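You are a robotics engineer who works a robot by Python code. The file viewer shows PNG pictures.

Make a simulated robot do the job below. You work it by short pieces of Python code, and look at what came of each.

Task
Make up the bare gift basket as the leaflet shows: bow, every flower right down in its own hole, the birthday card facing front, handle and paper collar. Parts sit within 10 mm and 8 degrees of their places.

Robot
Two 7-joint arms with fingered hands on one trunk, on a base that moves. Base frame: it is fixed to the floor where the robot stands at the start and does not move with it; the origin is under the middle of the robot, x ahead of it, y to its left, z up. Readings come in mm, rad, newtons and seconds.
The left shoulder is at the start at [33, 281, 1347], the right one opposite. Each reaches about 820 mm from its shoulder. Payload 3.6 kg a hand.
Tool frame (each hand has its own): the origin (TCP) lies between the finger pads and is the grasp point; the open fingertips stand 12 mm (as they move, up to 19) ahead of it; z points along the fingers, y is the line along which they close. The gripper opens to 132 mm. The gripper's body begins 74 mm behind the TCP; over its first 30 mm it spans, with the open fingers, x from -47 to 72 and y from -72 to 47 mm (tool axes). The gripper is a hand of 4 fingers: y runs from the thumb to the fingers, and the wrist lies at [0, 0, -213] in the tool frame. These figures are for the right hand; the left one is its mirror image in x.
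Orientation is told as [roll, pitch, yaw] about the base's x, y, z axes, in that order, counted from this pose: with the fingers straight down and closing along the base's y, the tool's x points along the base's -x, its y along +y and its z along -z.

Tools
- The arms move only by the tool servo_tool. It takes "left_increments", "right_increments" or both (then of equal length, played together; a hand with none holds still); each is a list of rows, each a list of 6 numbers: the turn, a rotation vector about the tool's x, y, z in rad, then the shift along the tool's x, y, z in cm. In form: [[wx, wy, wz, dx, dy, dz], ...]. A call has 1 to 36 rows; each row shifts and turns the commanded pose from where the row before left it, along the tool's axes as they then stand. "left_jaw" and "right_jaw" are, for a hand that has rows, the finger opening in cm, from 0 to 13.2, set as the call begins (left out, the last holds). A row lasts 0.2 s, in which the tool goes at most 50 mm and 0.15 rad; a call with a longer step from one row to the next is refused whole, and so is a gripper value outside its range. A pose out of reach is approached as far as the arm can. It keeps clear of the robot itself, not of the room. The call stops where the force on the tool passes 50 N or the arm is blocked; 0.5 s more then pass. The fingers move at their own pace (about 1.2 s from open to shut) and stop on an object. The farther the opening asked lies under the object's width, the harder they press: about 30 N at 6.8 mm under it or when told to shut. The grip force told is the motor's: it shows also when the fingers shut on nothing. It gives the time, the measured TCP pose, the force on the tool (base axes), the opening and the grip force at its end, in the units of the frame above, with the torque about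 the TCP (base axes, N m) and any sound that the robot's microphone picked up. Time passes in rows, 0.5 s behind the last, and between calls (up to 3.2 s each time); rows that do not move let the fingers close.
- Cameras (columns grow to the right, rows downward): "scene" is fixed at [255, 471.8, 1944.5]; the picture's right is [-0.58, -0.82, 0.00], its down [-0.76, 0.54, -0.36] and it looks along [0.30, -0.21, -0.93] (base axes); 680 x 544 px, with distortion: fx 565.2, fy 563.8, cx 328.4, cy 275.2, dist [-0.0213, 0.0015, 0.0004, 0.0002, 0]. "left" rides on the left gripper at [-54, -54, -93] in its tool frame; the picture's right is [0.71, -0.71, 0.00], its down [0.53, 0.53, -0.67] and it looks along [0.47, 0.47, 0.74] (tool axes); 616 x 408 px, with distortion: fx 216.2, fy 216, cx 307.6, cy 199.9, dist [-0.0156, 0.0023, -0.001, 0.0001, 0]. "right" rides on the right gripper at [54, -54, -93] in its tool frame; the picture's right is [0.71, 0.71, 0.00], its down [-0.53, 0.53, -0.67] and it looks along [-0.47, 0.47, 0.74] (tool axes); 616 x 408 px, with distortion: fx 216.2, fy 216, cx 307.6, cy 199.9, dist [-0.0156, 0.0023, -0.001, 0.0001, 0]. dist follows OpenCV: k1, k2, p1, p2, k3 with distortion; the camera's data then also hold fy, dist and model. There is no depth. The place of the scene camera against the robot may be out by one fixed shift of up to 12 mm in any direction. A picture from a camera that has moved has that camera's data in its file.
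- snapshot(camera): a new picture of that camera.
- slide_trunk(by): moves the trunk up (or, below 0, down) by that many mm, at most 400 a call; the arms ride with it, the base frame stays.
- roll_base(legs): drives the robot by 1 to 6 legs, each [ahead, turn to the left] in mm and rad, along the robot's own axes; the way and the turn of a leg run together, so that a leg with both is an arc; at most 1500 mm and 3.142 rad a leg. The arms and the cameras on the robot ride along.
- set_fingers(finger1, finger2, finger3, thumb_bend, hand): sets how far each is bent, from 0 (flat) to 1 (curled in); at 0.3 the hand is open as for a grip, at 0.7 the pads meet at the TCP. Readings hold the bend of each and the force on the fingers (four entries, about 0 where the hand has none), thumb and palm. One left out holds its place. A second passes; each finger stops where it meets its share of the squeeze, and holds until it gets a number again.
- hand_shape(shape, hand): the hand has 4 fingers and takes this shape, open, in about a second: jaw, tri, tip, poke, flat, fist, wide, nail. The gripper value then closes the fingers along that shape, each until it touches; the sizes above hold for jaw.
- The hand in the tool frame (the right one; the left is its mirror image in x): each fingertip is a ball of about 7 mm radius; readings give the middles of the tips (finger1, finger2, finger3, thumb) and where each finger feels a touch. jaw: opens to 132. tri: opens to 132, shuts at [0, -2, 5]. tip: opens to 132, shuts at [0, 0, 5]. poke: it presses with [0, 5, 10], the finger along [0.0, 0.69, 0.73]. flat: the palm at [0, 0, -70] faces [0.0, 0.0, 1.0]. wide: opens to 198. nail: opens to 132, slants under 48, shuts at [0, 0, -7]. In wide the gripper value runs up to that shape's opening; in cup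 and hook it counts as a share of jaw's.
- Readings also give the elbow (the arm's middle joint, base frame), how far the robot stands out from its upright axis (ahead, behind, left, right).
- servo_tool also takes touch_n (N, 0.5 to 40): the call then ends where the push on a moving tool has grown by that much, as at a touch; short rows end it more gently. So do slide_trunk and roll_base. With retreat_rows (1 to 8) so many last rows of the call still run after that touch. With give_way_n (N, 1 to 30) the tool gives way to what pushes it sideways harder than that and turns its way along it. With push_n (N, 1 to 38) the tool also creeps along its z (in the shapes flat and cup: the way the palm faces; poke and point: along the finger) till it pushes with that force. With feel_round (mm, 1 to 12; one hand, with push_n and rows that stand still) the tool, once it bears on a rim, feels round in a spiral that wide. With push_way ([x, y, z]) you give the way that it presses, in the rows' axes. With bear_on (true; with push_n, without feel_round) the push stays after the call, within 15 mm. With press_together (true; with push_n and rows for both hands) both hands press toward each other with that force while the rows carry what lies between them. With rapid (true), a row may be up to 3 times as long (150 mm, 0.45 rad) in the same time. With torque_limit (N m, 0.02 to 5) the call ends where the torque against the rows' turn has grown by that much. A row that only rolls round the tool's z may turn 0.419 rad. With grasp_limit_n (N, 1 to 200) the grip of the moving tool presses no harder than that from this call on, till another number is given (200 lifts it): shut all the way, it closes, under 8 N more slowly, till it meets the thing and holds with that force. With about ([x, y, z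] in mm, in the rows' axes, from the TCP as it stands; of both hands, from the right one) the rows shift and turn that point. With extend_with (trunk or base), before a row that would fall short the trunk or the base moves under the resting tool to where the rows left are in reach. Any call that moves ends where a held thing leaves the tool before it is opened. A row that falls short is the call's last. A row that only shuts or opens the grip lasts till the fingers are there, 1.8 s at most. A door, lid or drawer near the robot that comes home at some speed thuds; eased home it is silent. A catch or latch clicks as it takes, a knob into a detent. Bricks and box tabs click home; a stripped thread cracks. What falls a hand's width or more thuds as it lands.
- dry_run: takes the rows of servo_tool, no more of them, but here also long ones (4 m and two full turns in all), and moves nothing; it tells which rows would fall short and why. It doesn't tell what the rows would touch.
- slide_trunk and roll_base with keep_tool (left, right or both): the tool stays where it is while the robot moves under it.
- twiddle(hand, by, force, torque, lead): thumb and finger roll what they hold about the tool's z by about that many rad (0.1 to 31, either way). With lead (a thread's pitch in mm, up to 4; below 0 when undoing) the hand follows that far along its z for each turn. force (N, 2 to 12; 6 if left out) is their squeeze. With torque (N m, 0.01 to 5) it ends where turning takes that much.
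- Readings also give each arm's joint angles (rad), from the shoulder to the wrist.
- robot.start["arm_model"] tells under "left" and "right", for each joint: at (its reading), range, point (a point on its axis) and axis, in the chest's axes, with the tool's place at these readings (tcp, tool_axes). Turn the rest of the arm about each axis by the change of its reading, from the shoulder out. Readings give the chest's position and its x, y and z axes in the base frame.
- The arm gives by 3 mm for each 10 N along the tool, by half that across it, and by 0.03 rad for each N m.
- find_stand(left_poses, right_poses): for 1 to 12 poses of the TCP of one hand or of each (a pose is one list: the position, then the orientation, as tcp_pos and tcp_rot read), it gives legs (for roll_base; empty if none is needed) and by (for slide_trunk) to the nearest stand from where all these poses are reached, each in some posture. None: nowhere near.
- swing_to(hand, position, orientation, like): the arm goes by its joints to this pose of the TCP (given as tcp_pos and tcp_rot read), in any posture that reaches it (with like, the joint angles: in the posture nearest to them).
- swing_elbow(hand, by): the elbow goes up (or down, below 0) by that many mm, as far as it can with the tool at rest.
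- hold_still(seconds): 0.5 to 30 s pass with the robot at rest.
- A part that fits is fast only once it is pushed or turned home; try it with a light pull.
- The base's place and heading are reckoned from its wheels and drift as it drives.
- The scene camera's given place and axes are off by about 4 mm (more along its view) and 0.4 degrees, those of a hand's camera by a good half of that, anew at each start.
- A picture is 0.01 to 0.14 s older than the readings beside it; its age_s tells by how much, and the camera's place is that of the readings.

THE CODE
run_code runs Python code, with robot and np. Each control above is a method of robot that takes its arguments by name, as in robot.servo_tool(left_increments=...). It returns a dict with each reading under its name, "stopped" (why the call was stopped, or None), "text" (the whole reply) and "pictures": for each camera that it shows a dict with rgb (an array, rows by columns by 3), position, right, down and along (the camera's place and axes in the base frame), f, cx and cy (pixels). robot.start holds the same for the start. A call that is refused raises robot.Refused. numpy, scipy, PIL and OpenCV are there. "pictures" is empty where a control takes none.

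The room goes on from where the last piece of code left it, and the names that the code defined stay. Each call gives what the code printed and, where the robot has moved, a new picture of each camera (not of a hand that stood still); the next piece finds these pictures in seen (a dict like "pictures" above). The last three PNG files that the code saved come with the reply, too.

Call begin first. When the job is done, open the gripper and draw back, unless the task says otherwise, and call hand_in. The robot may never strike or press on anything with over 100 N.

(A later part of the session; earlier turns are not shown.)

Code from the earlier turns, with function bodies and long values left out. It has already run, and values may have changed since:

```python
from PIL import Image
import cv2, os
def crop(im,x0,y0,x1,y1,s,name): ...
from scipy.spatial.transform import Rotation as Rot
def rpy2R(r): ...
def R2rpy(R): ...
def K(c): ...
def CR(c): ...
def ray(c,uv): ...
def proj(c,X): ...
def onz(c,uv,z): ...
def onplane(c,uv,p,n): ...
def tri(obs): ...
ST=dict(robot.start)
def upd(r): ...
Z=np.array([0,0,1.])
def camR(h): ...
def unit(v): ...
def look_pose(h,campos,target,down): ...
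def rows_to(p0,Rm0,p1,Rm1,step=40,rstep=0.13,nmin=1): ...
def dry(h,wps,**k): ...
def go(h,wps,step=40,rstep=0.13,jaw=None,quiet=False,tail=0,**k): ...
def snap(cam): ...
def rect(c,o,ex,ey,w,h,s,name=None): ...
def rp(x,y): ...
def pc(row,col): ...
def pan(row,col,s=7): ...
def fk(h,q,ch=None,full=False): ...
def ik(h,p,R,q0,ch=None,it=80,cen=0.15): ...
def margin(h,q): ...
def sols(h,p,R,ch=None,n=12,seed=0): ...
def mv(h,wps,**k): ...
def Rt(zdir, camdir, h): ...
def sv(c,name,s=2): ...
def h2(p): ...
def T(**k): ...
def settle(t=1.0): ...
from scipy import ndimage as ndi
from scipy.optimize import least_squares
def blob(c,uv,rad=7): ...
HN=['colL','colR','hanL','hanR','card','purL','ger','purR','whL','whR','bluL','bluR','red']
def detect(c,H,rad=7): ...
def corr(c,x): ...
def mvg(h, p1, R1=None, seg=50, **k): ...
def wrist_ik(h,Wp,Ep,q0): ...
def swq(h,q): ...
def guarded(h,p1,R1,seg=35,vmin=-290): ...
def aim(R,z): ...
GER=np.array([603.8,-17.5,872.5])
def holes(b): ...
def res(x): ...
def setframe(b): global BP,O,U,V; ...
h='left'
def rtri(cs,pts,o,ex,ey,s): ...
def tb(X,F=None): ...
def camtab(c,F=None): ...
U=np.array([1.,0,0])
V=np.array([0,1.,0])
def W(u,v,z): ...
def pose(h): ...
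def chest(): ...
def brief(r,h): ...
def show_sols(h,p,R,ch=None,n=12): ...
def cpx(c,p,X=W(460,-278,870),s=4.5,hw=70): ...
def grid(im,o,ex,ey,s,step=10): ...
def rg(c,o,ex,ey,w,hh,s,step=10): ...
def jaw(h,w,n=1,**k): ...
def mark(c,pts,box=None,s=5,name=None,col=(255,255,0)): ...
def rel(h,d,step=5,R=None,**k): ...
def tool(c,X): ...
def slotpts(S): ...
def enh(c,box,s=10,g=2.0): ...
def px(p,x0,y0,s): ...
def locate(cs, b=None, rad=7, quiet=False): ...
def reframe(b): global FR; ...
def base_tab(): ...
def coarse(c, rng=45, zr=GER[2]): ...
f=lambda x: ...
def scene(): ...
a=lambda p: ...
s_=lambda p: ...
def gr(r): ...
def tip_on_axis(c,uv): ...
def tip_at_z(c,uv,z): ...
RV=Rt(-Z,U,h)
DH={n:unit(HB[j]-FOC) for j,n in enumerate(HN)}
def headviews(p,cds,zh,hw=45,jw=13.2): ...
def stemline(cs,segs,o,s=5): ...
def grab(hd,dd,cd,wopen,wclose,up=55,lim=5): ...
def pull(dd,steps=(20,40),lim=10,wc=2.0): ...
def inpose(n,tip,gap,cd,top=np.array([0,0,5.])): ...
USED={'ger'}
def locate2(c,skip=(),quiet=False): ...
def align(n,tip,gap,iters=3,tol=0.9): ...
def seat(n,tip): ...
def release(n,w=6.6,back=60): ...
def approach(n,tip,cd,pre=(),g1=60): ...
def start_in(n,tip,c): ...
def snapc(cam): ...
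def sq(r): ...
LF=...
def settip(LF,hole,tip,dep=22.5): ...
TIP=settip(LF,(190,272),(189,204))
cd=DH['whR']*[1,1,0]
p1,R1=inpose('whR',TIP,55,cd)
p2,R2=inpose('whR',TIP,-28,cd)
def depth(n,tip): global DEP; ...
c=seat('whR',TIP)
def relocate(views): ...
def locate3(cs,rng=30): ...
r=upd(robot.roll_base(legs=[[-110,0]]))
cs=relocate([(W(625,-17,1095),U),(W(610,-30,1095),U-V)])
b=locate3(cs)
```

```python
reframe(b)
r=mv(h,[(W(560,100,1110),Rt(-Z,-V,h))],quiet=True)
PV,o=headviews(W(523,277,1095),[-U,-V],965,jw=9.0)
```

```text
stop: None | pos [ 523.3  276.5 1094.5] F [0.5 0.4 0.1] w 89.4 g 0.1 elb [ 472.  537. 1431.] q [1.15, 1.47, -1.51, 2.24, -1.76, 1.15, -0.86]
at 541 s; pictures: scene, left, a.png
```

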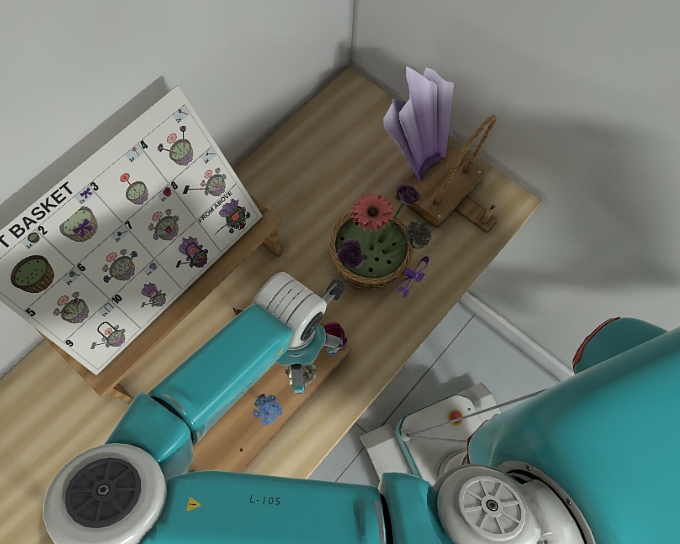

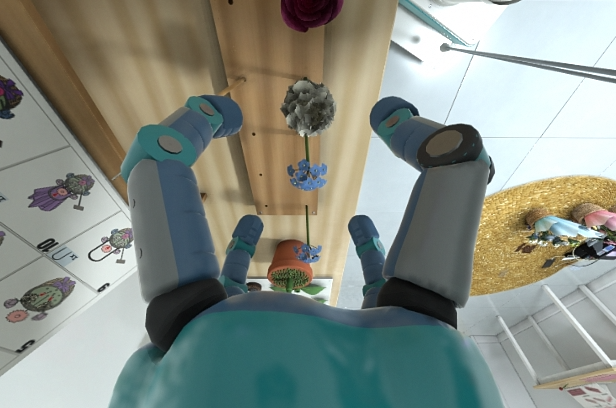

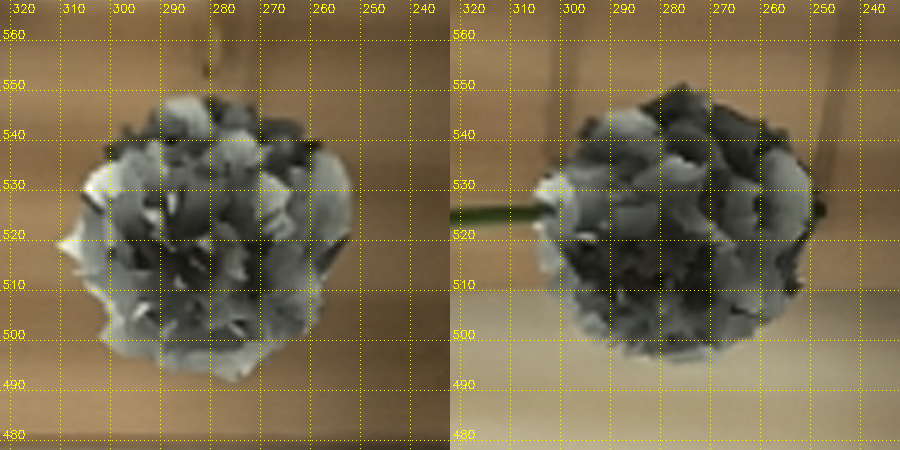

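```python
hd=W(522,279.5,974.5);dd=unit(hd-W(526.5,278.5,832.5))
r=grab(hd,dd,-V,7.2,3.6,up=100);print(sq(r))
if abs(sq(r))<0.9: LF=pull(dd,wc=3.0)
```

```text
stop: None | pos [521.1 280.9 980.2] F [ 0.4 -0.2 -0.4] w 72.1 g 0.1 elb [ 484.  514. 1364.] q [0.96, 1.28, -1.62, 2.07, -2.07, 0.98, -0.77]
   err [-0.7  1.4  0.7] [ 0.2 -0.2 -0.5]
stop: None | pos [521.1 280.9 980.4] F [0.2 0.4 0.4] w 46.5 g 4.6 elb [ 484.  514. 1364.] q [0.96, 1.28, -1.62, 2.07, -2.07, 0.98, -0.77]
 w 46.5 tips [[-29.3, 0.1, 4.1], [0.6, 29.0, 4.7], [29.2, 1.3, 4.1], [-0.1, -28.1, 5.0]] 
 F [3.7, 3.5, 3.7, 0.0, 3.8, 0.1] touch [[-24.6, -1.3, 3.6], [0.6, 24.0, 4.0], [23.9, 1.4, 4.2], [-1.8, -23.2, 4.2]]
-0.47499999999999976
stop: None | pos [521.6 279.5 999.5] F [-0.1  0.8  0.3] w 45.9 g 10.0 elb [ 484.  521. 1375.] q [0.99, 1.32, -1.61, 2.12, -2.04, 1.01, -0.77]
   err [ 1.2 -1.6 -0.9] [-0.1 -0.2  0. ]
stop: None | pos [ 520.2  281.8 1039. ] F [-0.3  0.1  1. ] w 45.9 g 10.4 elb [ 477.  531. 1397.] q [1.05, 1.4, -1.57, 2.2, -1.95, 1.07, -0.79]
   err [-0.2  2.1 -0.5] [0. 0. 0.]
 w 45.9 tips [[-27.9, -0.3, 3.6], [0.4, 27.9, 5.2], [28.8, -0.3, 4.6], [-0.2, -28.5, 4.9]] 
 F [7.6, 8.2, 7.9, 0.0, 7.9, 0.0] touch [[-24.2, -0.4, 3.9], [1.0, 23.7, 4.1], [24.1, 1.2, 4.0], [-1.7, -23.5, 4.5]]
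at 552 s; pictures: scene, left, a.png
```

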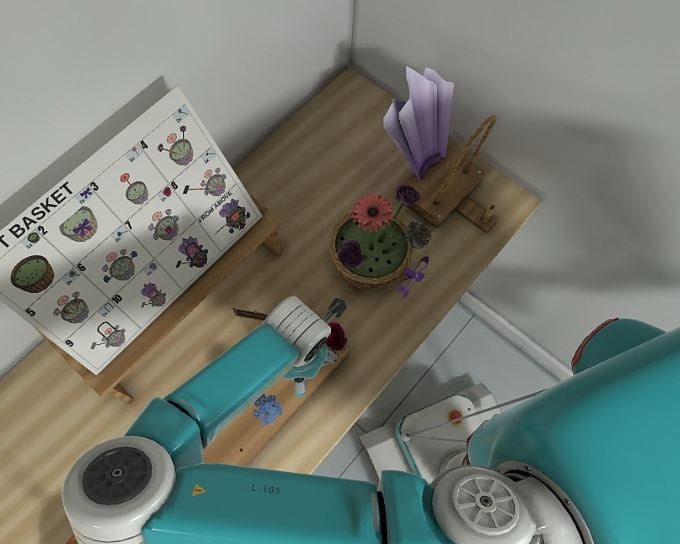

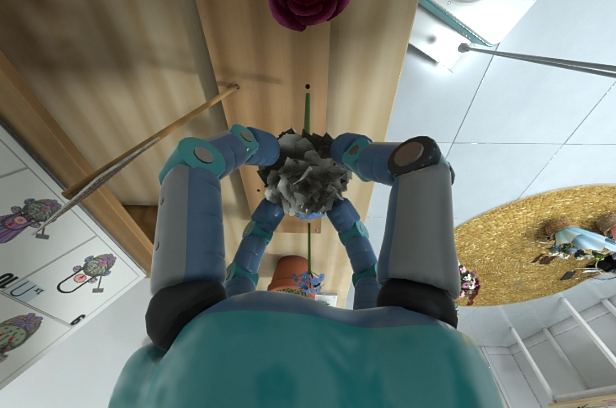

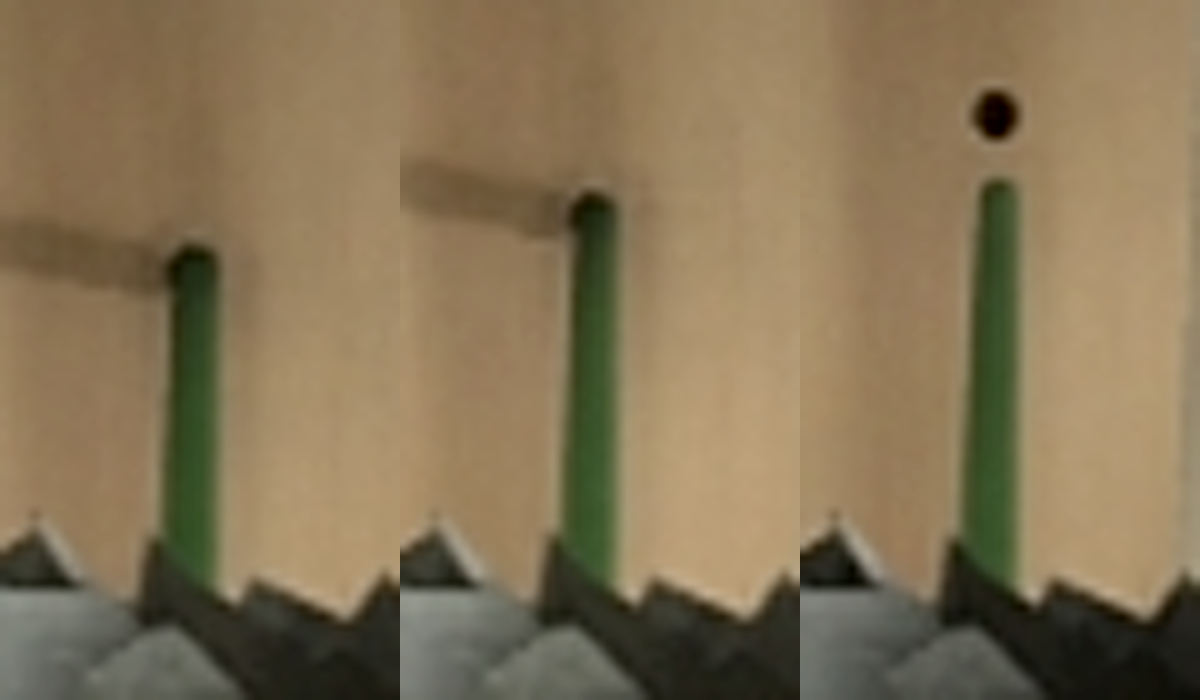

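```python
TIP=settip(LF,(191,268),(199,198))
cd=W(-1,0.2,0)
r=mv(h,[(W(515,280,1085),None),(W(470,255,1115),Rt(-Z,-V,h)),(W(465,100,1115),Rt(-Z,-U-V*.5,h))],step=25)
p1,R1=inpose('whL',TIP,55,cd);p2,R2=inpose('whL',TIP,-30,cd);print(p1,p2,dry(h,[(p1,R1),(p2,R2)])['text'].split('\n')[0])
c=approach('whL',TIP,cd,g1=55)
r=start_in('whL',TIP,c)
```

```text
[ -1.8  -0.6 147.5] [ -0.    0.  178.2] [ -1.6  -1.6 170. ]
stop: None | pos [ 465.5  100.2 1114.9] F [-0.6 -0.1  0.1] w 45.6 g 9.9 elb [ 545.  368. 1408.] q [1.39, 0.9, -1.52, 2.13, -1.72, 1.3, -1.5]
   err [ 0.5  0.2 -0.1] [-0.2 -0.2  0.2]
[ 492.2   37.  1075.8] [525.  21. 999.] every row is in reach
stop: None | pos [ 505.1   29.1 1045. ] F [ 0.1 -0.1  0.6] w 45.6 g 10.7 elb [ 544.  301. 1371.] q [1.37, 0.65, -1.76, 2.01, -2.38, 1.23, -1.75]
   err [-0.6 -1.3  0.9] [-0.2  0.3 -0.1]
basket off [ 2.6 -0.7 -0.2] yaw 0.15 6 med 0.07
  lateral [ 3.7 -0.5  1.7] gap 21.3
basket off [ 3.  -1.8 -0.2] yaw 0.11 6 med 0.05
  lateral [0.6 0.2 0.2] gap 7.3
stop: None | pos [ 519.    22.8 1018.7] F [-0.   0.3  0.1] w 45.6 g 9.7 elb [ 536.  294. 1353.] q [1.33, 0.61, -1.78, 1.91, -2.41, 1.17, -1.78]
   err [-0.4 -0.1  0.3] [0. 0. 0.]
  depth 9.1 lat [-0.8 -0.6 -0.2] basket [ 3.2 -0.7  0.7]
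at 562 s; pictures: scene, left, a.png
```

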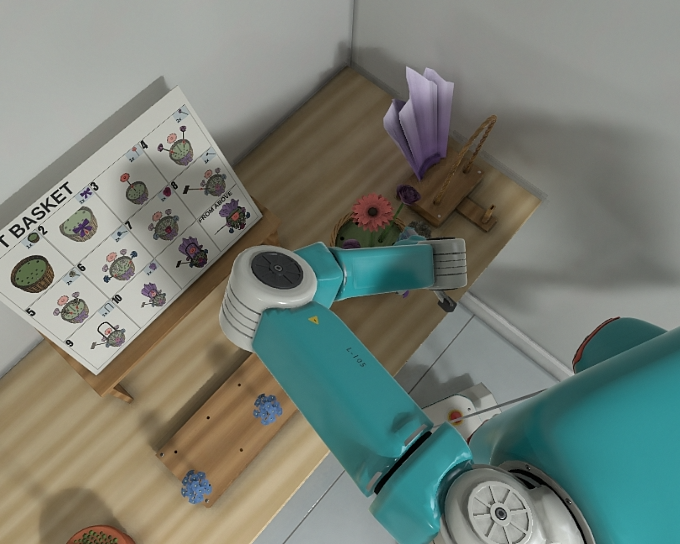

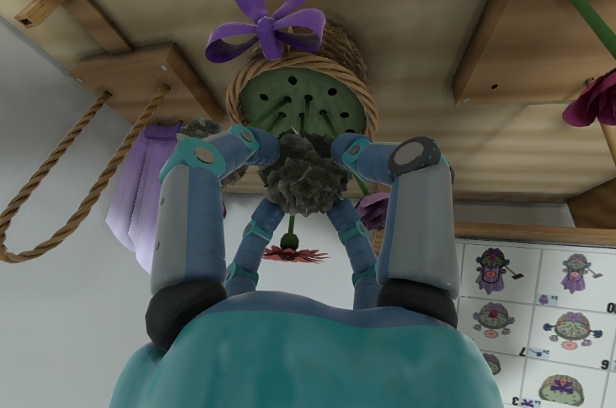

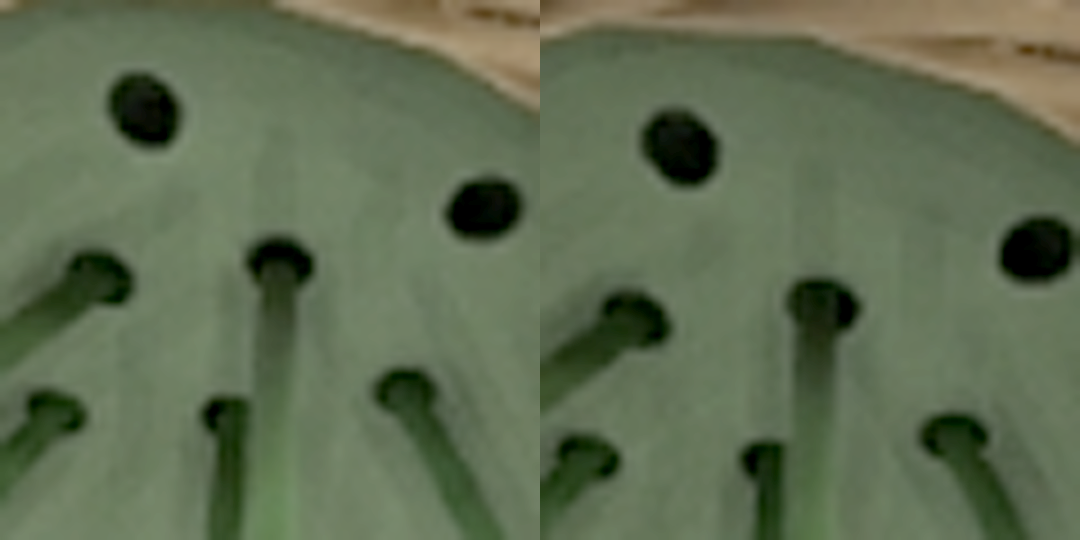

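```python
c=seat('whL',TIP)
if DEP>26:
    release('whL',w=6.2)
    r=mv(h,[(W(480,100,1115),Rt(-Z,-U-V*.5,h)),(W(490,300,1110),Rt(-Z,-V,h)),(W(523,534,1080),RV)],quiet=True)
    PV,o=headviews(W(523,534,1025),[V,-V,U],955)
```

```text
stop: stopped in row 11 (left hand): the force on the tool changed by as much as was asked; the commanded pose now lies on the row's line, as far along as the tool got | pos [527.7  18.5 998.6] F [-1.2  1.4  2.5] w 45.6 g 10.5 elb [ 532.  290. 1342.] q [1.3, 0.58, -1.8, 1.83, -2.43, 1.12, -1.81]
   err [-2.8  1.4  7. ] [0. 0. 0.]
  depth 29.7 lat [-1.7 -3.1 -0.1] basket [4.2 1.1 0. ]
stop: stopped in row 5 (left hand): the force on the tool changed by as much as was asked; the commanded pose now lies on the row's line, as far along as the tool got | pos [527.6  18.8 998.2] F [-1.7  1.   2.7] w 45.9 g 9.8 elb [ 532.  289. 1339.] q [1.3, 0.58, -1.8, 1.83, -2.43, 1.12, -1.81]
   err [-3.2  1.7  6.8] [-0.1  0.   0.2]
  depth 31.3 lat [-0.9 -0.7 -0.2] basket [ 2.8 -1.   1.2]
 w 45.9 tips [[-27.9, -0.3, 3.6], [0.1, 27.7, 3.8], [28.8, -0.3, 4.6], [-0.2, -28.5, 4.9]] 
 F [8.5, 9.7, 9.0, 0.1, 9.0, 0.0] touch [[-23.6, -0.9, 4.2], [1.1, 24.5, 4.3], [23.6, 1.0, 3.7], [-0.9, -24.6, 4.5]]
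stop: None | pos [528.3  19.7 998.4] F [0.3 0.4 0.1] w 61.2 g 0.0 elb [ 532.  287. 1339.] q [1.3, 0.59, -1.8, 1.83, -2.43, 1.12, -1.81]
stop: None | pos [ 504.2   30.7 1051.6] F [ 0.2 -0.1 -0.1] w 61.0 g 0.1 elb [ 539.  299. 1374.] q [1.38, 0.66, -1.76, 2.03, -2.37, 1.24, -1.75]
   err [-0.9 -0.3 -1. ] [0. 0. 0.]
Traceback (most recent call last):
  File "code83", line 6, in <module>
    PV,o=headviews(W(523,534,1025),[V,-V,U],955)
         ~~~~~~~~~^^^^^^^^^^^^^^^^^^^^^^^^^^^^^^
  File "code61", line 7, in headviews
    r=mv(h,[(p,Rt(-Z,cd,h))],quiet=True,tail=1,jaw=jw);settle(0.7);out.append(snapc(h))
  File "code13", line 36, in mv
    raise RuntimeError(t.split('\n')[0])
RuntimeError: left hand would fall short: row 7, 8, 9 (row 7: joint 6, 7 at its end (1 is at the shoulder); short by 2.0 mm and 0.244 rad; another posture of the arm reaches the last pose; with extend_with the robot looks for a place from which the rows are in reach)
at 580 s; pictures: scene, left
```

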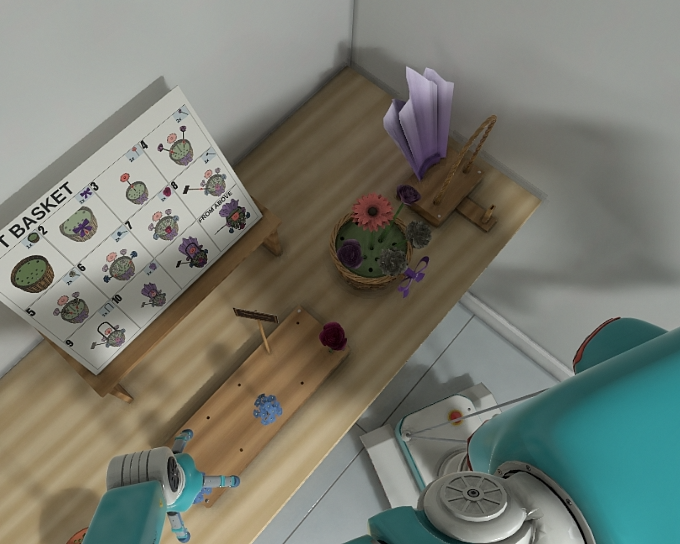

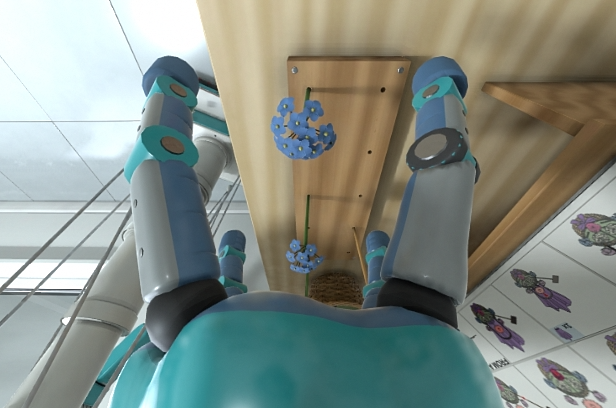

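```python
PV,o=headviews(W(523,534,1025),[V,U,-V],955)
```

```text
stop: None | pos [ 524.2  533.5 1025.4] F [0.1 0.8 0.8] w 131.7 g 0.0 elb [ 371.  614. 1469.] q [0.63, 1.88, -1.53, 1.95, -1.56, 0.63, -1.7]
at 589 s; pictures: scene, left, a.png
```

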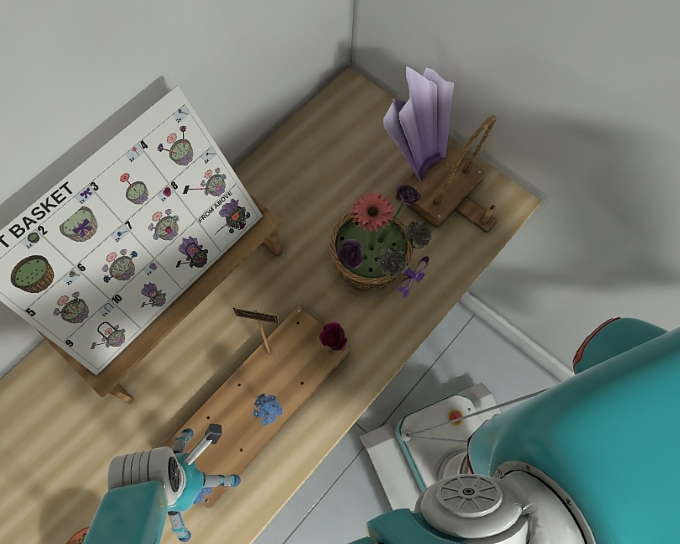

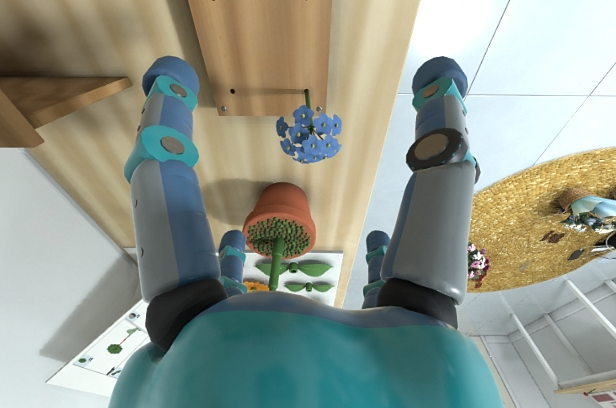

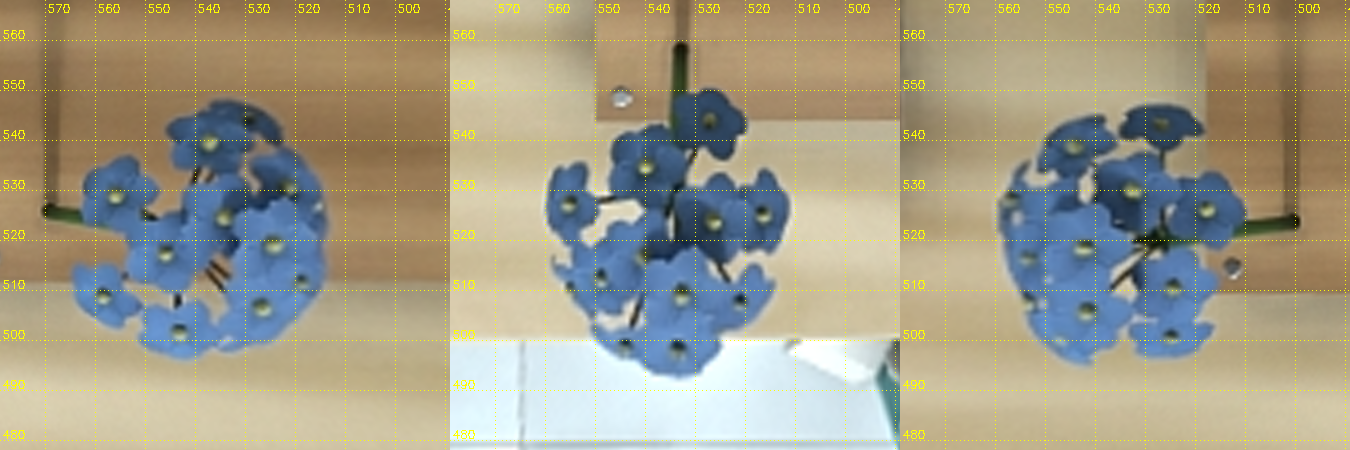

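```python
print(rtri(PV,[(250,120),(260,120),(261,125)],o,-V,-U,5),rtri([PV[0],PV[2]],[(275,244),(185,248)],o,-V,-U,5))
ft=np.mean([onz(c,proj(c,o-V*p[0]/5-U*p[1]/5)[0],832.5) for c,p in zip(PV,[(50,211),(230,50),(393,222)])],0);print(ft)
hd=W(520.5,536.3,962);dd=unit(hd-ft)
r=grab(hd,dd,-V,7.2,3.4,up=55);print(sq(r))
```

```text
(array([543.6, 527.5, 953. ]), array([0.8, 0.6, 0.4])) (array([519.3, 533.1, 972. ]), array([0.5, 0.5]))
[525.8 534.8 832.5]
stop: None | pos [519.7 536.4 967.4] F [-0.   0.4 -0.6] w 71.3 g 0.0 elb [ 385.  612. 1432.] q [0.55, 1.75, -1.57, 1.85, -1.72, 0.48, -1.58]
   err [-0.6  0.   0.4] [0.1 0.1 0.1]
stop: None | pos [519.7 536.6 967.3] F [-0.2 -0.2 -0.3] w 45.1 g 5.2 elb [ 385.  612. 1432.] q [0.55, 1.74, -1.57, 1.85, -1.72, 0.48, -1.58]
 w 45.1 tips [[-28.6, 0.1, 4.8], [-0.2, 29.9, 5.5], [30.3, -0.1, 5.3], [0.1, -29.1, 5.0]] 
 F [5.1, 4.6, 4.2, 0.1, 4.9, 0.0] touch [[-25.5, -0.2, 4.8], [0.7, 24.7, 5.7], [24.4, 0.6, 5.0], [-0.6, -23.5, 4.4]]
-0.17499999999999982
at 595 s; pictures: scene, left
```

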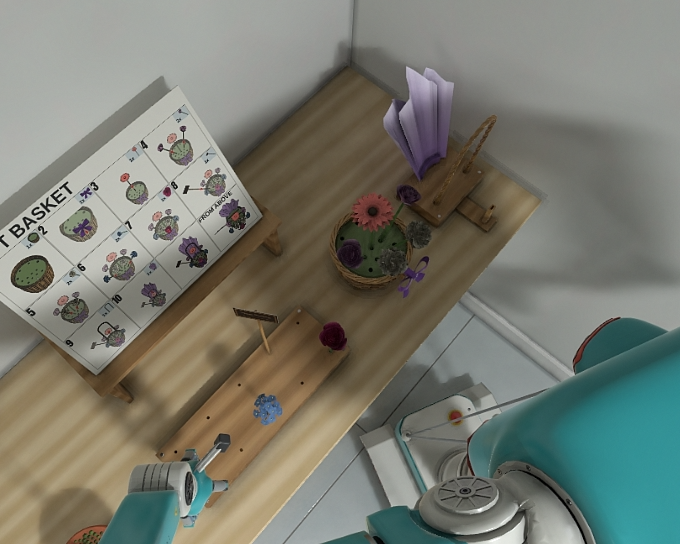

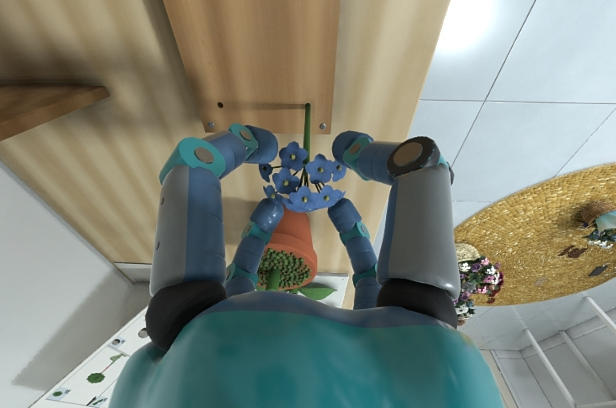

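```python
LF=pull(dd,wc=3.0)
T0=np.array([0,0,157.]);d=DH['bluL'];t=np.cross(d,Z);t=unit(t);inw=np.cross(t,d);print(t,inw)
cd=unit(t+inw);print(cd)
p1,R1=inpose('bluL',T0,55,cd);p2,R2=inpose('bluL',T0,-30,cd);print(p1,p2)
wp=[(W(515,534,1075),Rt(-Z,-V,h)),(W(460,480,1110),Rt(-Z,U-V,h)),(W(460,200,1110),RV)]
print(dry(h,wp+[(p1,R1),(p2,R2)])['text'].split('\n')[0]);show_sols(h,p2,R2,n=4)
```

```text
stop: None | pos [517.9 535.5 987.8] F [-0.3 -0.4  0.1] w 45.1 g 10.0 elb [ 380.  613. 1448.] q [0.56, 1.8, -1.56, 1.9, -1.69, 0.51, -1.61]
   err [-1.  -1.3  0.4] [-0.1 -0.1  0. ]
stop: None | pos [ 517.1  535.5 1027.5] F [-0.2  0.7 -0.4] w 45.1 g 10.0 elb [ 358.  614. 1479.] q [0.58, 1.92, -1.52, 1.99, -1.61, 0.56, -1.67]
   err [ 0.8 -0.5 -0.3] [ 0.  -0.   0.1]
 w 45.1 tips [[-28.6, 0.1, 4.8], [-0.2, 29.9, 5.5], [29.5, -0.6, 5.6], [0.0, -28.5, 4.5]] 
 F [8.6, 8.6, 8.3, 0.1, 8.9, 0.0] touch [[-25.1, -0.8, 5.3], [1.0, 26.5, 4.9], [25.1, 0.5, 4.9], [-1.0, -23.9, 5.5]]
[ 0.8  0.6 -0. ] [ 0.5 -0.6  0.6]
[0.9 0.  0.5]
[ 488.6  129.8 1033.8] [522.6  86.4 969.2]
left hand would fall short: row 11 (row 11: joint 5 at its end (1 is at the shoulder); short by 26.0 mm and 0.0 rad; another posture of the arm reaches the last pose; with extend_with the robot looks for a place from which the rows are in reach)
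   [0.53, 0.87, -1.23, 2.0, 0.17, -0.9, -2.09] m 0.51 elb [ 446.  472. 1215.]
at 599 s; pictures: scene, left, a.png
```

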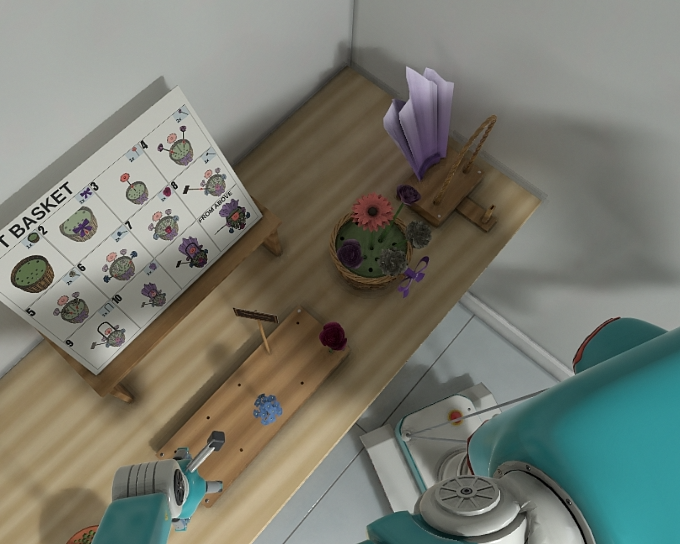

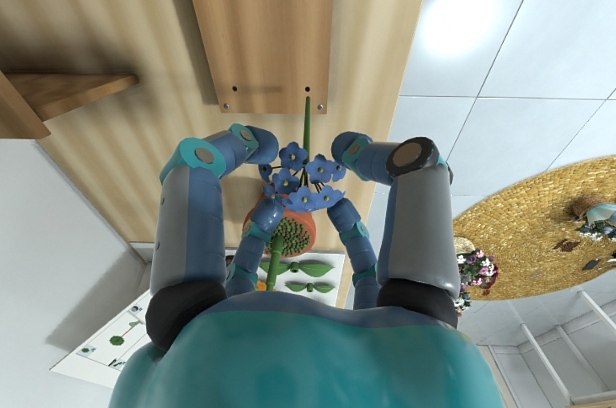

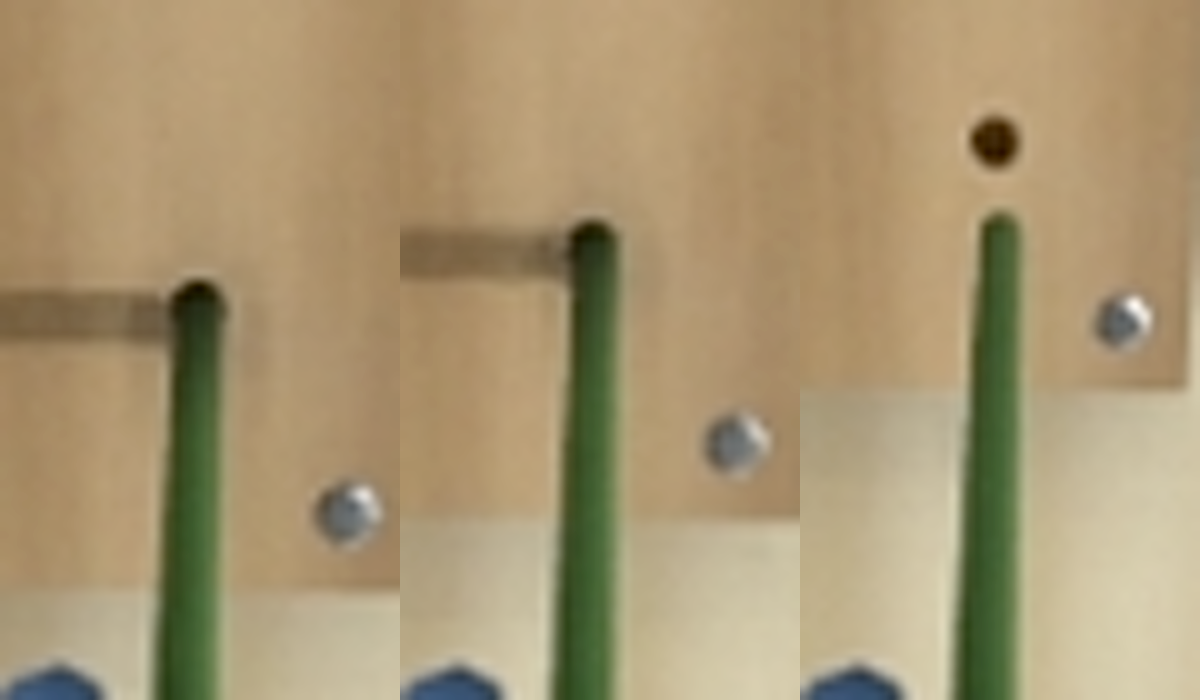

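```python
TIP=settip(LF,(198,308),(201,231))
zd=unit(W(0.42,-0.25,-0.87));Rf=Rt(zd,U,h);pf=W(490,535,1335)+213*zd
r=mv(h,[(W(510,535,1110),None),(pf,Rf)],step=25)
q=np.array(r['left_joint angles']);qf=q+[0,0,0,0,np.pi,-2*q[5],-np.pi];print(qf.round(2).tolist())
for t in(.25,.5,.75):
    P_,R_=fk(h,q+(qf-q)*t);print(P_,P_+R_@TIP)
```

```text
[ -1.3  -1.2 134.9] [  0.2  -0.2 165.8] [ -1.6  -1.9 157.4]
stop: None | pos [ 581.2  483.  1149.7] F [ 0.1 -0.1 -0.6] w 45.0 g 10.1 elb [ 312.  600. 1558.] q [0.43, 2.21, -1.25, 2.16, -1.2, 0.16, -0.34]
   err [1.5 1.4 0.4] [-0.1 -0.2 -0.1]
[0.43, 2.21, -1.25, 2.16, 1.94, -0.16, -3.49]
[ 591.7  466.3 1163.9] [ 669.6  414.  1037.5]
[ 605.4  473.8 1169.8] [ 693.3  427.2 1047.8]
[ 600.9  487.9 1162.1] [ 685.5  451.7 1034.3]
at 602 s; pictures: scene, left
```

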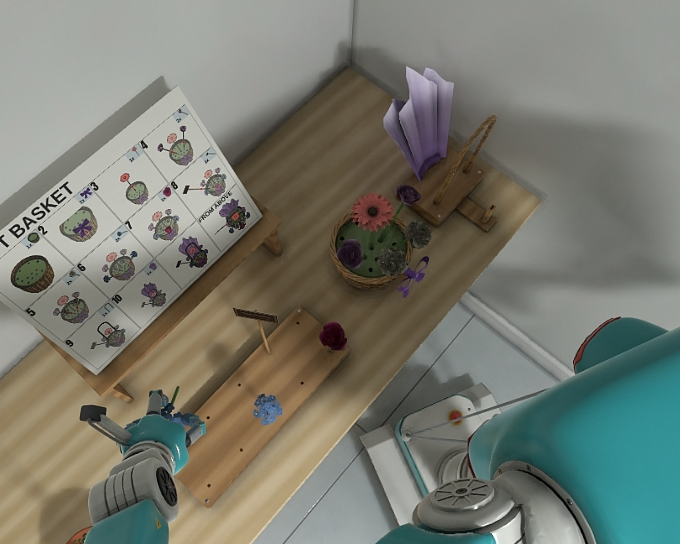

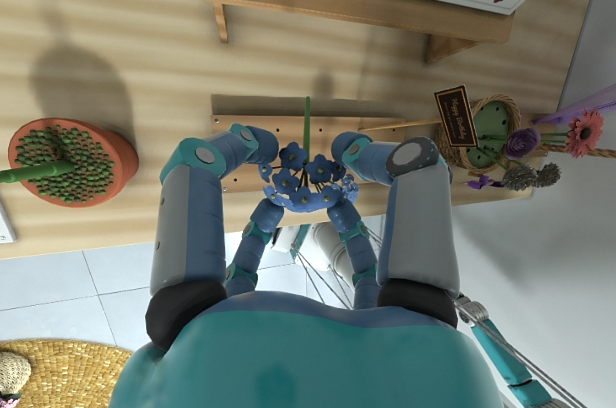

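```python
q=np.array(ST['left_joint angles']);wps=[]
for q6 in(0.05,-0.1,-0.25,-0.4):
    q2=q.copy();q2[5]=q6;P_,R_=fk(h,q2);wps.append((P_,R_));print(P_,P_+R_@TIP)
r=mv(h,wps,step=20,rstep=0.08)
```

```text
[ 597.5  476.7 1163.5] [ 679.5  432.1 1036.7]
[ 620.7  468.6 1183.8] [ 719.7  418.  1072.2]
[ 641.   461.9 1207.5] [ 754.8  406.6 1113.7]
[ 657.9  457.  1234.1] [ 783.9  398.2 1160.2]
stop: None | pos [ 657.   457.  1232.4] F [ 0.1 -0.9  0.1] w 45.1 g 10.3 elb [ 307.  605. 1550.] q [0.56, 2.21, -1.36, 2.17, -1.2, -0.36, -0.36]
   err [-0.9 -0.1 -1.7] [-0.   0.1 -0.3]
at 605 s; pictures: scene, left
```

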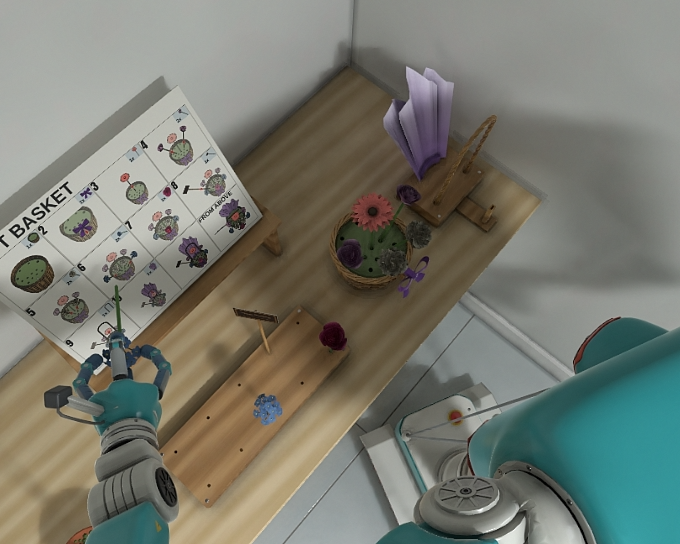

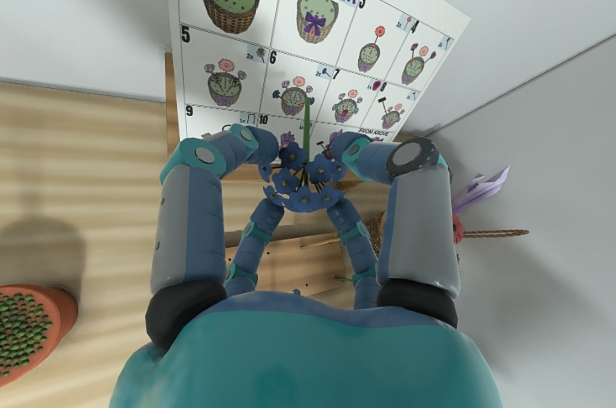

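```python
def tpose(tip,dvec,cd,T_):
    R=Rt(-unit(dvec),cd,h);return np.array(tip,float)-R@T_,R
wp=[tpose((740,250,1150),(-0.65,0.55,0.52),W(.6,0,.8),TIP),tpose((620,130,1110),(-0.4,0.4,0.82),U,TIP),tpose((530,105,1060),(-0.2,0.2,0.96),U,TIP),tpose((520,100,1000),(-0.2,0.2,0.96),U,TIP),tpose((535,70,945),(-0.3,0.38,0.875),U,TIP)]
p1,R1=inpose('bluL',TIP,55,cd);p2,R2=inpose('bluL',TIP,-30,cd)
t=dry(h,wp+[(p1,R1),(p2,R2)])['text'].split('\n')[0];print(t)
if 'every' in t:
    for w in wp: r=mv(h,[w],step=25)
    c=approach('bluL',TIP,cd,g1=55)
    Image.fromarray(enh(c,(248,40,368,160),8,1.6)).save('a.png')
```

```text
every row is in reach
stop: None | pos [ 636.8  336.9 1229.1] F [-0.2 -0.7  1. ] w 45.1 g 9.6 elb [ 340.  605. 1535.] q [0.37, 2.09, -0.97, 2.3, -0.73, -0.24, -1.04]
   err [ 0.8 -0.1 -0.9] [-0.   0.2  0.4]
stop: None | pos [ 554.1  193.3 1239.4] F [ 0.3 -1.1 -0.2] w 44.6 g 10.0 elb [ 388.  459. 1629.] q [-0.49, 2.57, 0.3, 2.4, 0.98, -0.32, -1.57]
   err [-0.5  0.3  0.8] [ 0.2 -0.2 -0.3]
stop: None | pos [ 496.1  138.6 1212.4] F [-0.2  0.2 -0.3] w 44.6 g 9.9 elb [ 465.  440. 1549.] q [-1.16, 2.56, 1.19, 2.26, 1.53, -0.92, -2.03]
   err [-0.   2.   1.9] [-0.3  0.1 -0.1]
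Traceback (most recent call last):
  File "code89", line 8, in <module>
    for w in wp: r=mv(h,[w],step=25)
                   ~~^^^^^^^^^^^^^^^
  File "code13", line 36, in mv
    raise RuntimeError(t.split('\n')[0])
RuntimeError: left hand would fall short: row 1 (row 1: joint 1, 2 at its end (1 is at the shoulder); short by 64.0 mm and 0.0 rad; another posture of the arm reaches the last pose; with extend_with the robot looks for a place from which the rows are in reach)
at 609 s; pictures: scene, left
```

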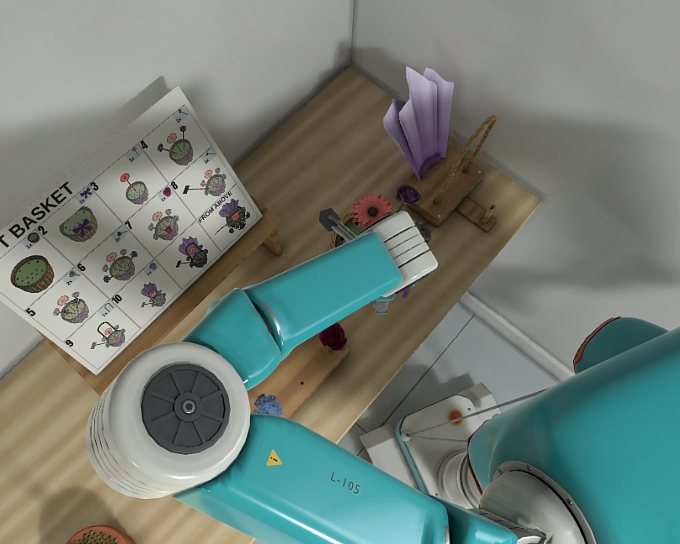

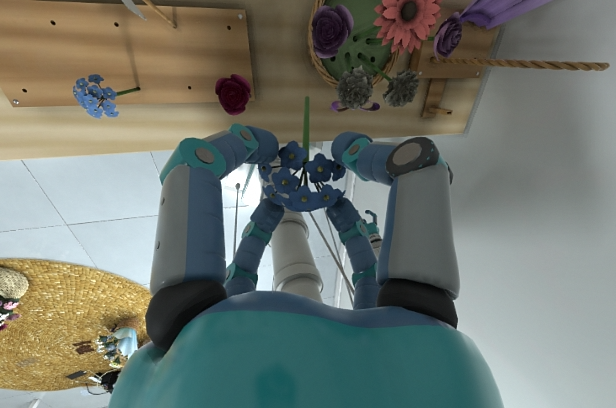

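```python
r=mv(h,[wp[1]],step=25);r=mv(h,[wp[0]],step=25)
r=upd(robot.swing_elbow(hand=h,by=-170));brief(r,h)
```

```text
stop: None | pos [ 553.6  192.3 1235.8] F [ 0.4 -0.1  0.4] w 44.6 g 9.7 elb [ 418.  528. 1550.] q [-0.93, 2.27, 0.84, 2.37, 1.17, -0.67, -1.92]
   err [-0.9 -0.7 -2.8] [ 0.2 -0.1  0.1]
stop: None | pos [ 636.3  336.5 1230.8] F [-0.1 -0.1  0. ] w 44.4 g 10.2 elb [ 309.  644. 1451.] q [-0.96, 1.67, 0.59, 2.22, 0.77, -0.25, -2.69]
   err [ 0.3 -0.5  0.8] [ 0.  -0.1  0. ]
stop: None | pos [ 636.2  336.5 1231. ] F [ 0.1 -0.6  0.8] w 44.4 g 10.2 elb [ 299.  652. 1411.] q [-0.75, 1.56, 0.47, 2.24, 1.0, -0.36, -2.98]
at 614 s; pictures: scene, left
```

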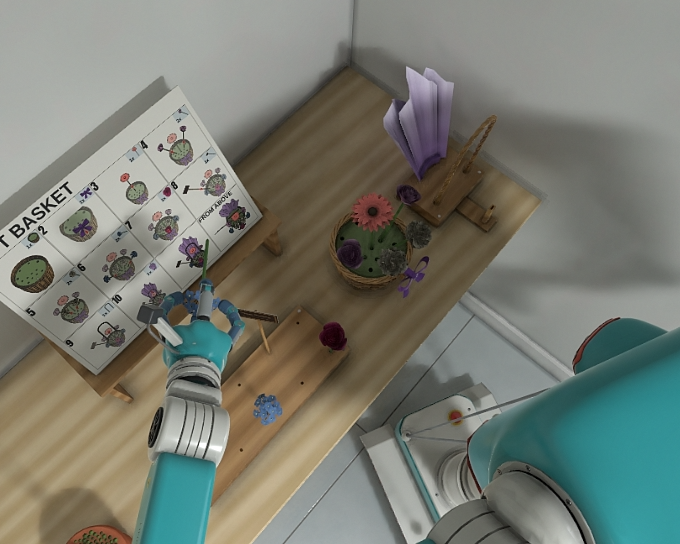

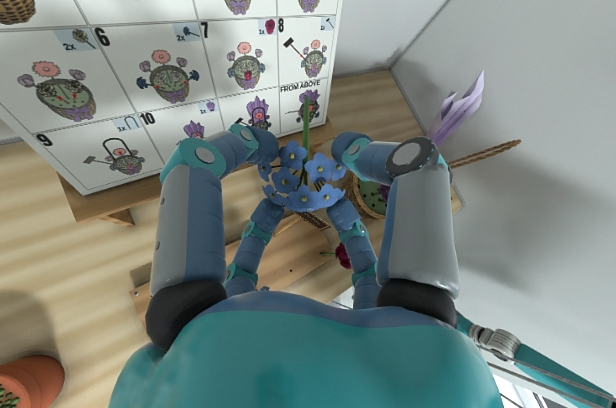

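```python
p,R=pose(h);r=mv(h,[(p,R@Rot.from_euler('z',-1.4).as_matrix())])
r=upd(robot.swing_elbow(hand=h,by=-130));brief(r,h)
q=np.array(r['left_joint angles'])
for tip,dv,c_ in [((690,200,1110),(-0.55,0.5,0.67),W(.7,.7,.3)),((600,120,1075),(-0.42,0.45,0.79),W(1,.5,.2)),((530,100,1010),(-0.25,0.28,0.93),U),((535,70,945),(-0.3,0.38,0.875),U)]:
    p,R=tpose(tip,dv,c_,TIP);q,e=ik(h,p,R,q,cen=0.02);print(p,q.round(2).tolist(),'%.1f'%e,fk(h,q,None,True)[2][3].round())
```

```text
stop: None | pos [ 636.7  336.2 1231.1] F [-0.3 -0.4 -0.7] w 44.4 g 10.5 elb [ 289.  649. 1333.] q [-0.5, 1.3, 0.4, 2.25, 1.14, -0.62, -1.87]
   err [ 0.4 -0.3  0.1] [-0.1  0.   0. ]
stop: None | pos [ 636.4  336.3 1231.4] F [ 1.  -0.   0.5] w 44.4 g 9.9 elb [ 285.  584. 1193.] q [-0.22, 0.84, 0.5, 2.26, 1.13, -1.13, -2.17]
[ 601.5  277.3 1214.8] [-0.14, 1.14, 0.2, 2.38, 1.02, -1.12, -2.24] 0.0 [ 332.  614. 1270.]
[ 531.8  189.8 1198.6] [0.32, 1.17, -0.32, 2.48, 0.92, -1.38, -1.95] 37.5 [ 419.  563. 1286.]
[ 488.4  144.  1155.3] [0.78, 1.07, -0.86, 2.45, 1.0, -1.53, -2.05] 0.0 [ 491.  485. 1312.]
[ 485.4  129.7 1082. ] [0.64, 1.04, -1.05, 2.4, 0.63, -1.3, -1.99] 0.0 [ 469.  496. 1275.]
at 618 s; pictures: scene, left
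```

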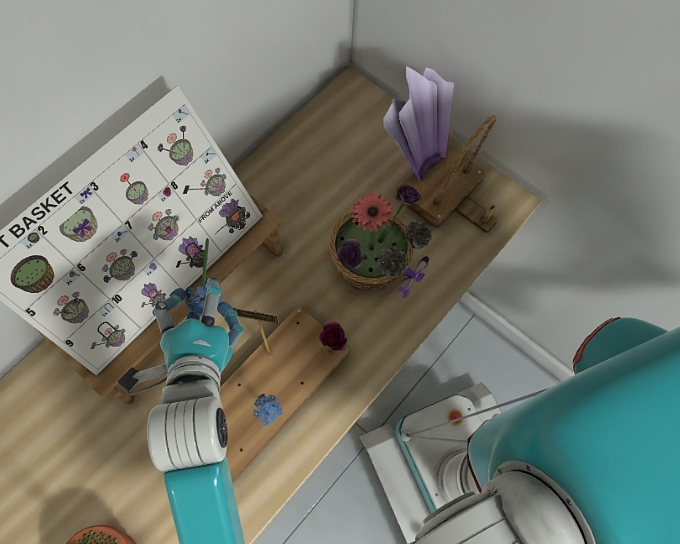

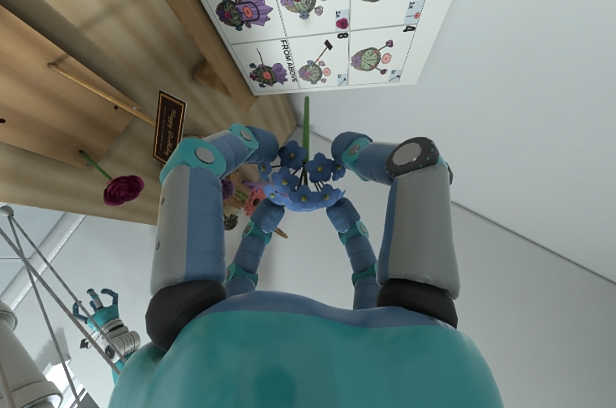

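```python
for tip,dv,c_ in [((690,200,1110),(-0.5,0.45,0.74),W(.7,.7,.3)),((610,115,1085),(-0.3,0.3,0.9),W(1,.5,.2)),((530,100,1040),(-0.2,0.22,0.95),U),((525,95,995),(-0.22,0.25,0.94),U),((535,70,945),(-0.3,0.38,0.875),U)]:
    r=mv(h,[tpose(tip,dv,c_,TIP)],step=25)
c=approach('bluL',TIP,cd,g1=55)
Image.fromarray(enh(c,(248,40,368,160),8,1.6)).save('a.png')
```

```text
stop: None | pos [ 608.5  270.2 1225.6] F [-0.1  0.4  0.2] w 44.7 g 10.0 elb [ 368.  590. 1260.] q [0.04, 1.11, 0.17, 2.35, 1.08, -1.35, -2.21]
   err [-0.7  0.7 -0.4] [-0.1  0.2  0.2]
stop: None | pos [ 560.4  161.9 1226.1] F [ 0.6 -0.1  0.4] w 44.7 g 10.2 elb [ 487.  484. 1291.] q [0.69, 1.01, -0.41, 2.31, 1.14, -1.74, -1.98]
   err [ 0.2  0.3 -0.8] [ 0.1 -0.3 -0.3]
stop: None | pos [ 496.1  133.8 1189.7] F [ 1.2 -0.3  0.3] w 44.7 g 10.5 elb [ 508.  450. 1301.] q [0.83, 0.96, -0.69, 2.38, 1.18, -1.75, -2.1]
   err [ 0.2 -1.1 -0. ] [0.1 0.2 0.1]
stop: None | pos [ 489.2  133.9 1144. ] F [ 0.1 -0.4  0.6] w 44.7 g 9.9 elb [ 487.  463. 1276.] q [0.72, 0.95, -0.78, 2.41, 0.99, -1.66, -2.1]
   err [ 1.3 -0.6  1.2] [ 0.2 -0.3  0.4]
stop: None | pos [ 485.   131.1 1081.2] F [-0.2  0.4  0.7] w 44.7 g 9.7 elb [ 450.  502. 1238.] q [0.49, 0.97, -0.87, 2.41, 0.63, -1.39, -2.11]
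   err [-0.4  1.4 -0.8] [-0.2  0.2 -0.2]
stop: None | pos [ 501.6  111.  1008.3] F [ 0.3 -0.7  0.6] w 44.7 g 9.7 elb [ 414.  511. 1207.] q [0.35, 0.92, -1.0, 2.2, 0.25, -1.02, -2.28]
   err [-0.9 -1.1  0.7] [-0.1  0.1  0.1]
basket off [ 6.7 -5.5 -0. ] yaw -0.00 0 med 0.00
  lateral [ 5.4 -1.5  3.9] gap 24.5
basket off [ 2.2 -3.7 -0.5] yaw 0.17 3 med 0.09
  lateral [-1.1  0.4 -0.8] gap 5.1
basket off [ 0.6 -2.8  0. ] yaw -0.00 0 med 0.00
  lateral [-1.9  0.4 -1.3] gap 4.3
basket off [ 5.  -1.3  0. ] yaw 0.00 0 med 0.00
  lateral [ 2.3  2.5 -0.5] gap 6.5
at 631 s; pictures: scene, left, a.png
```

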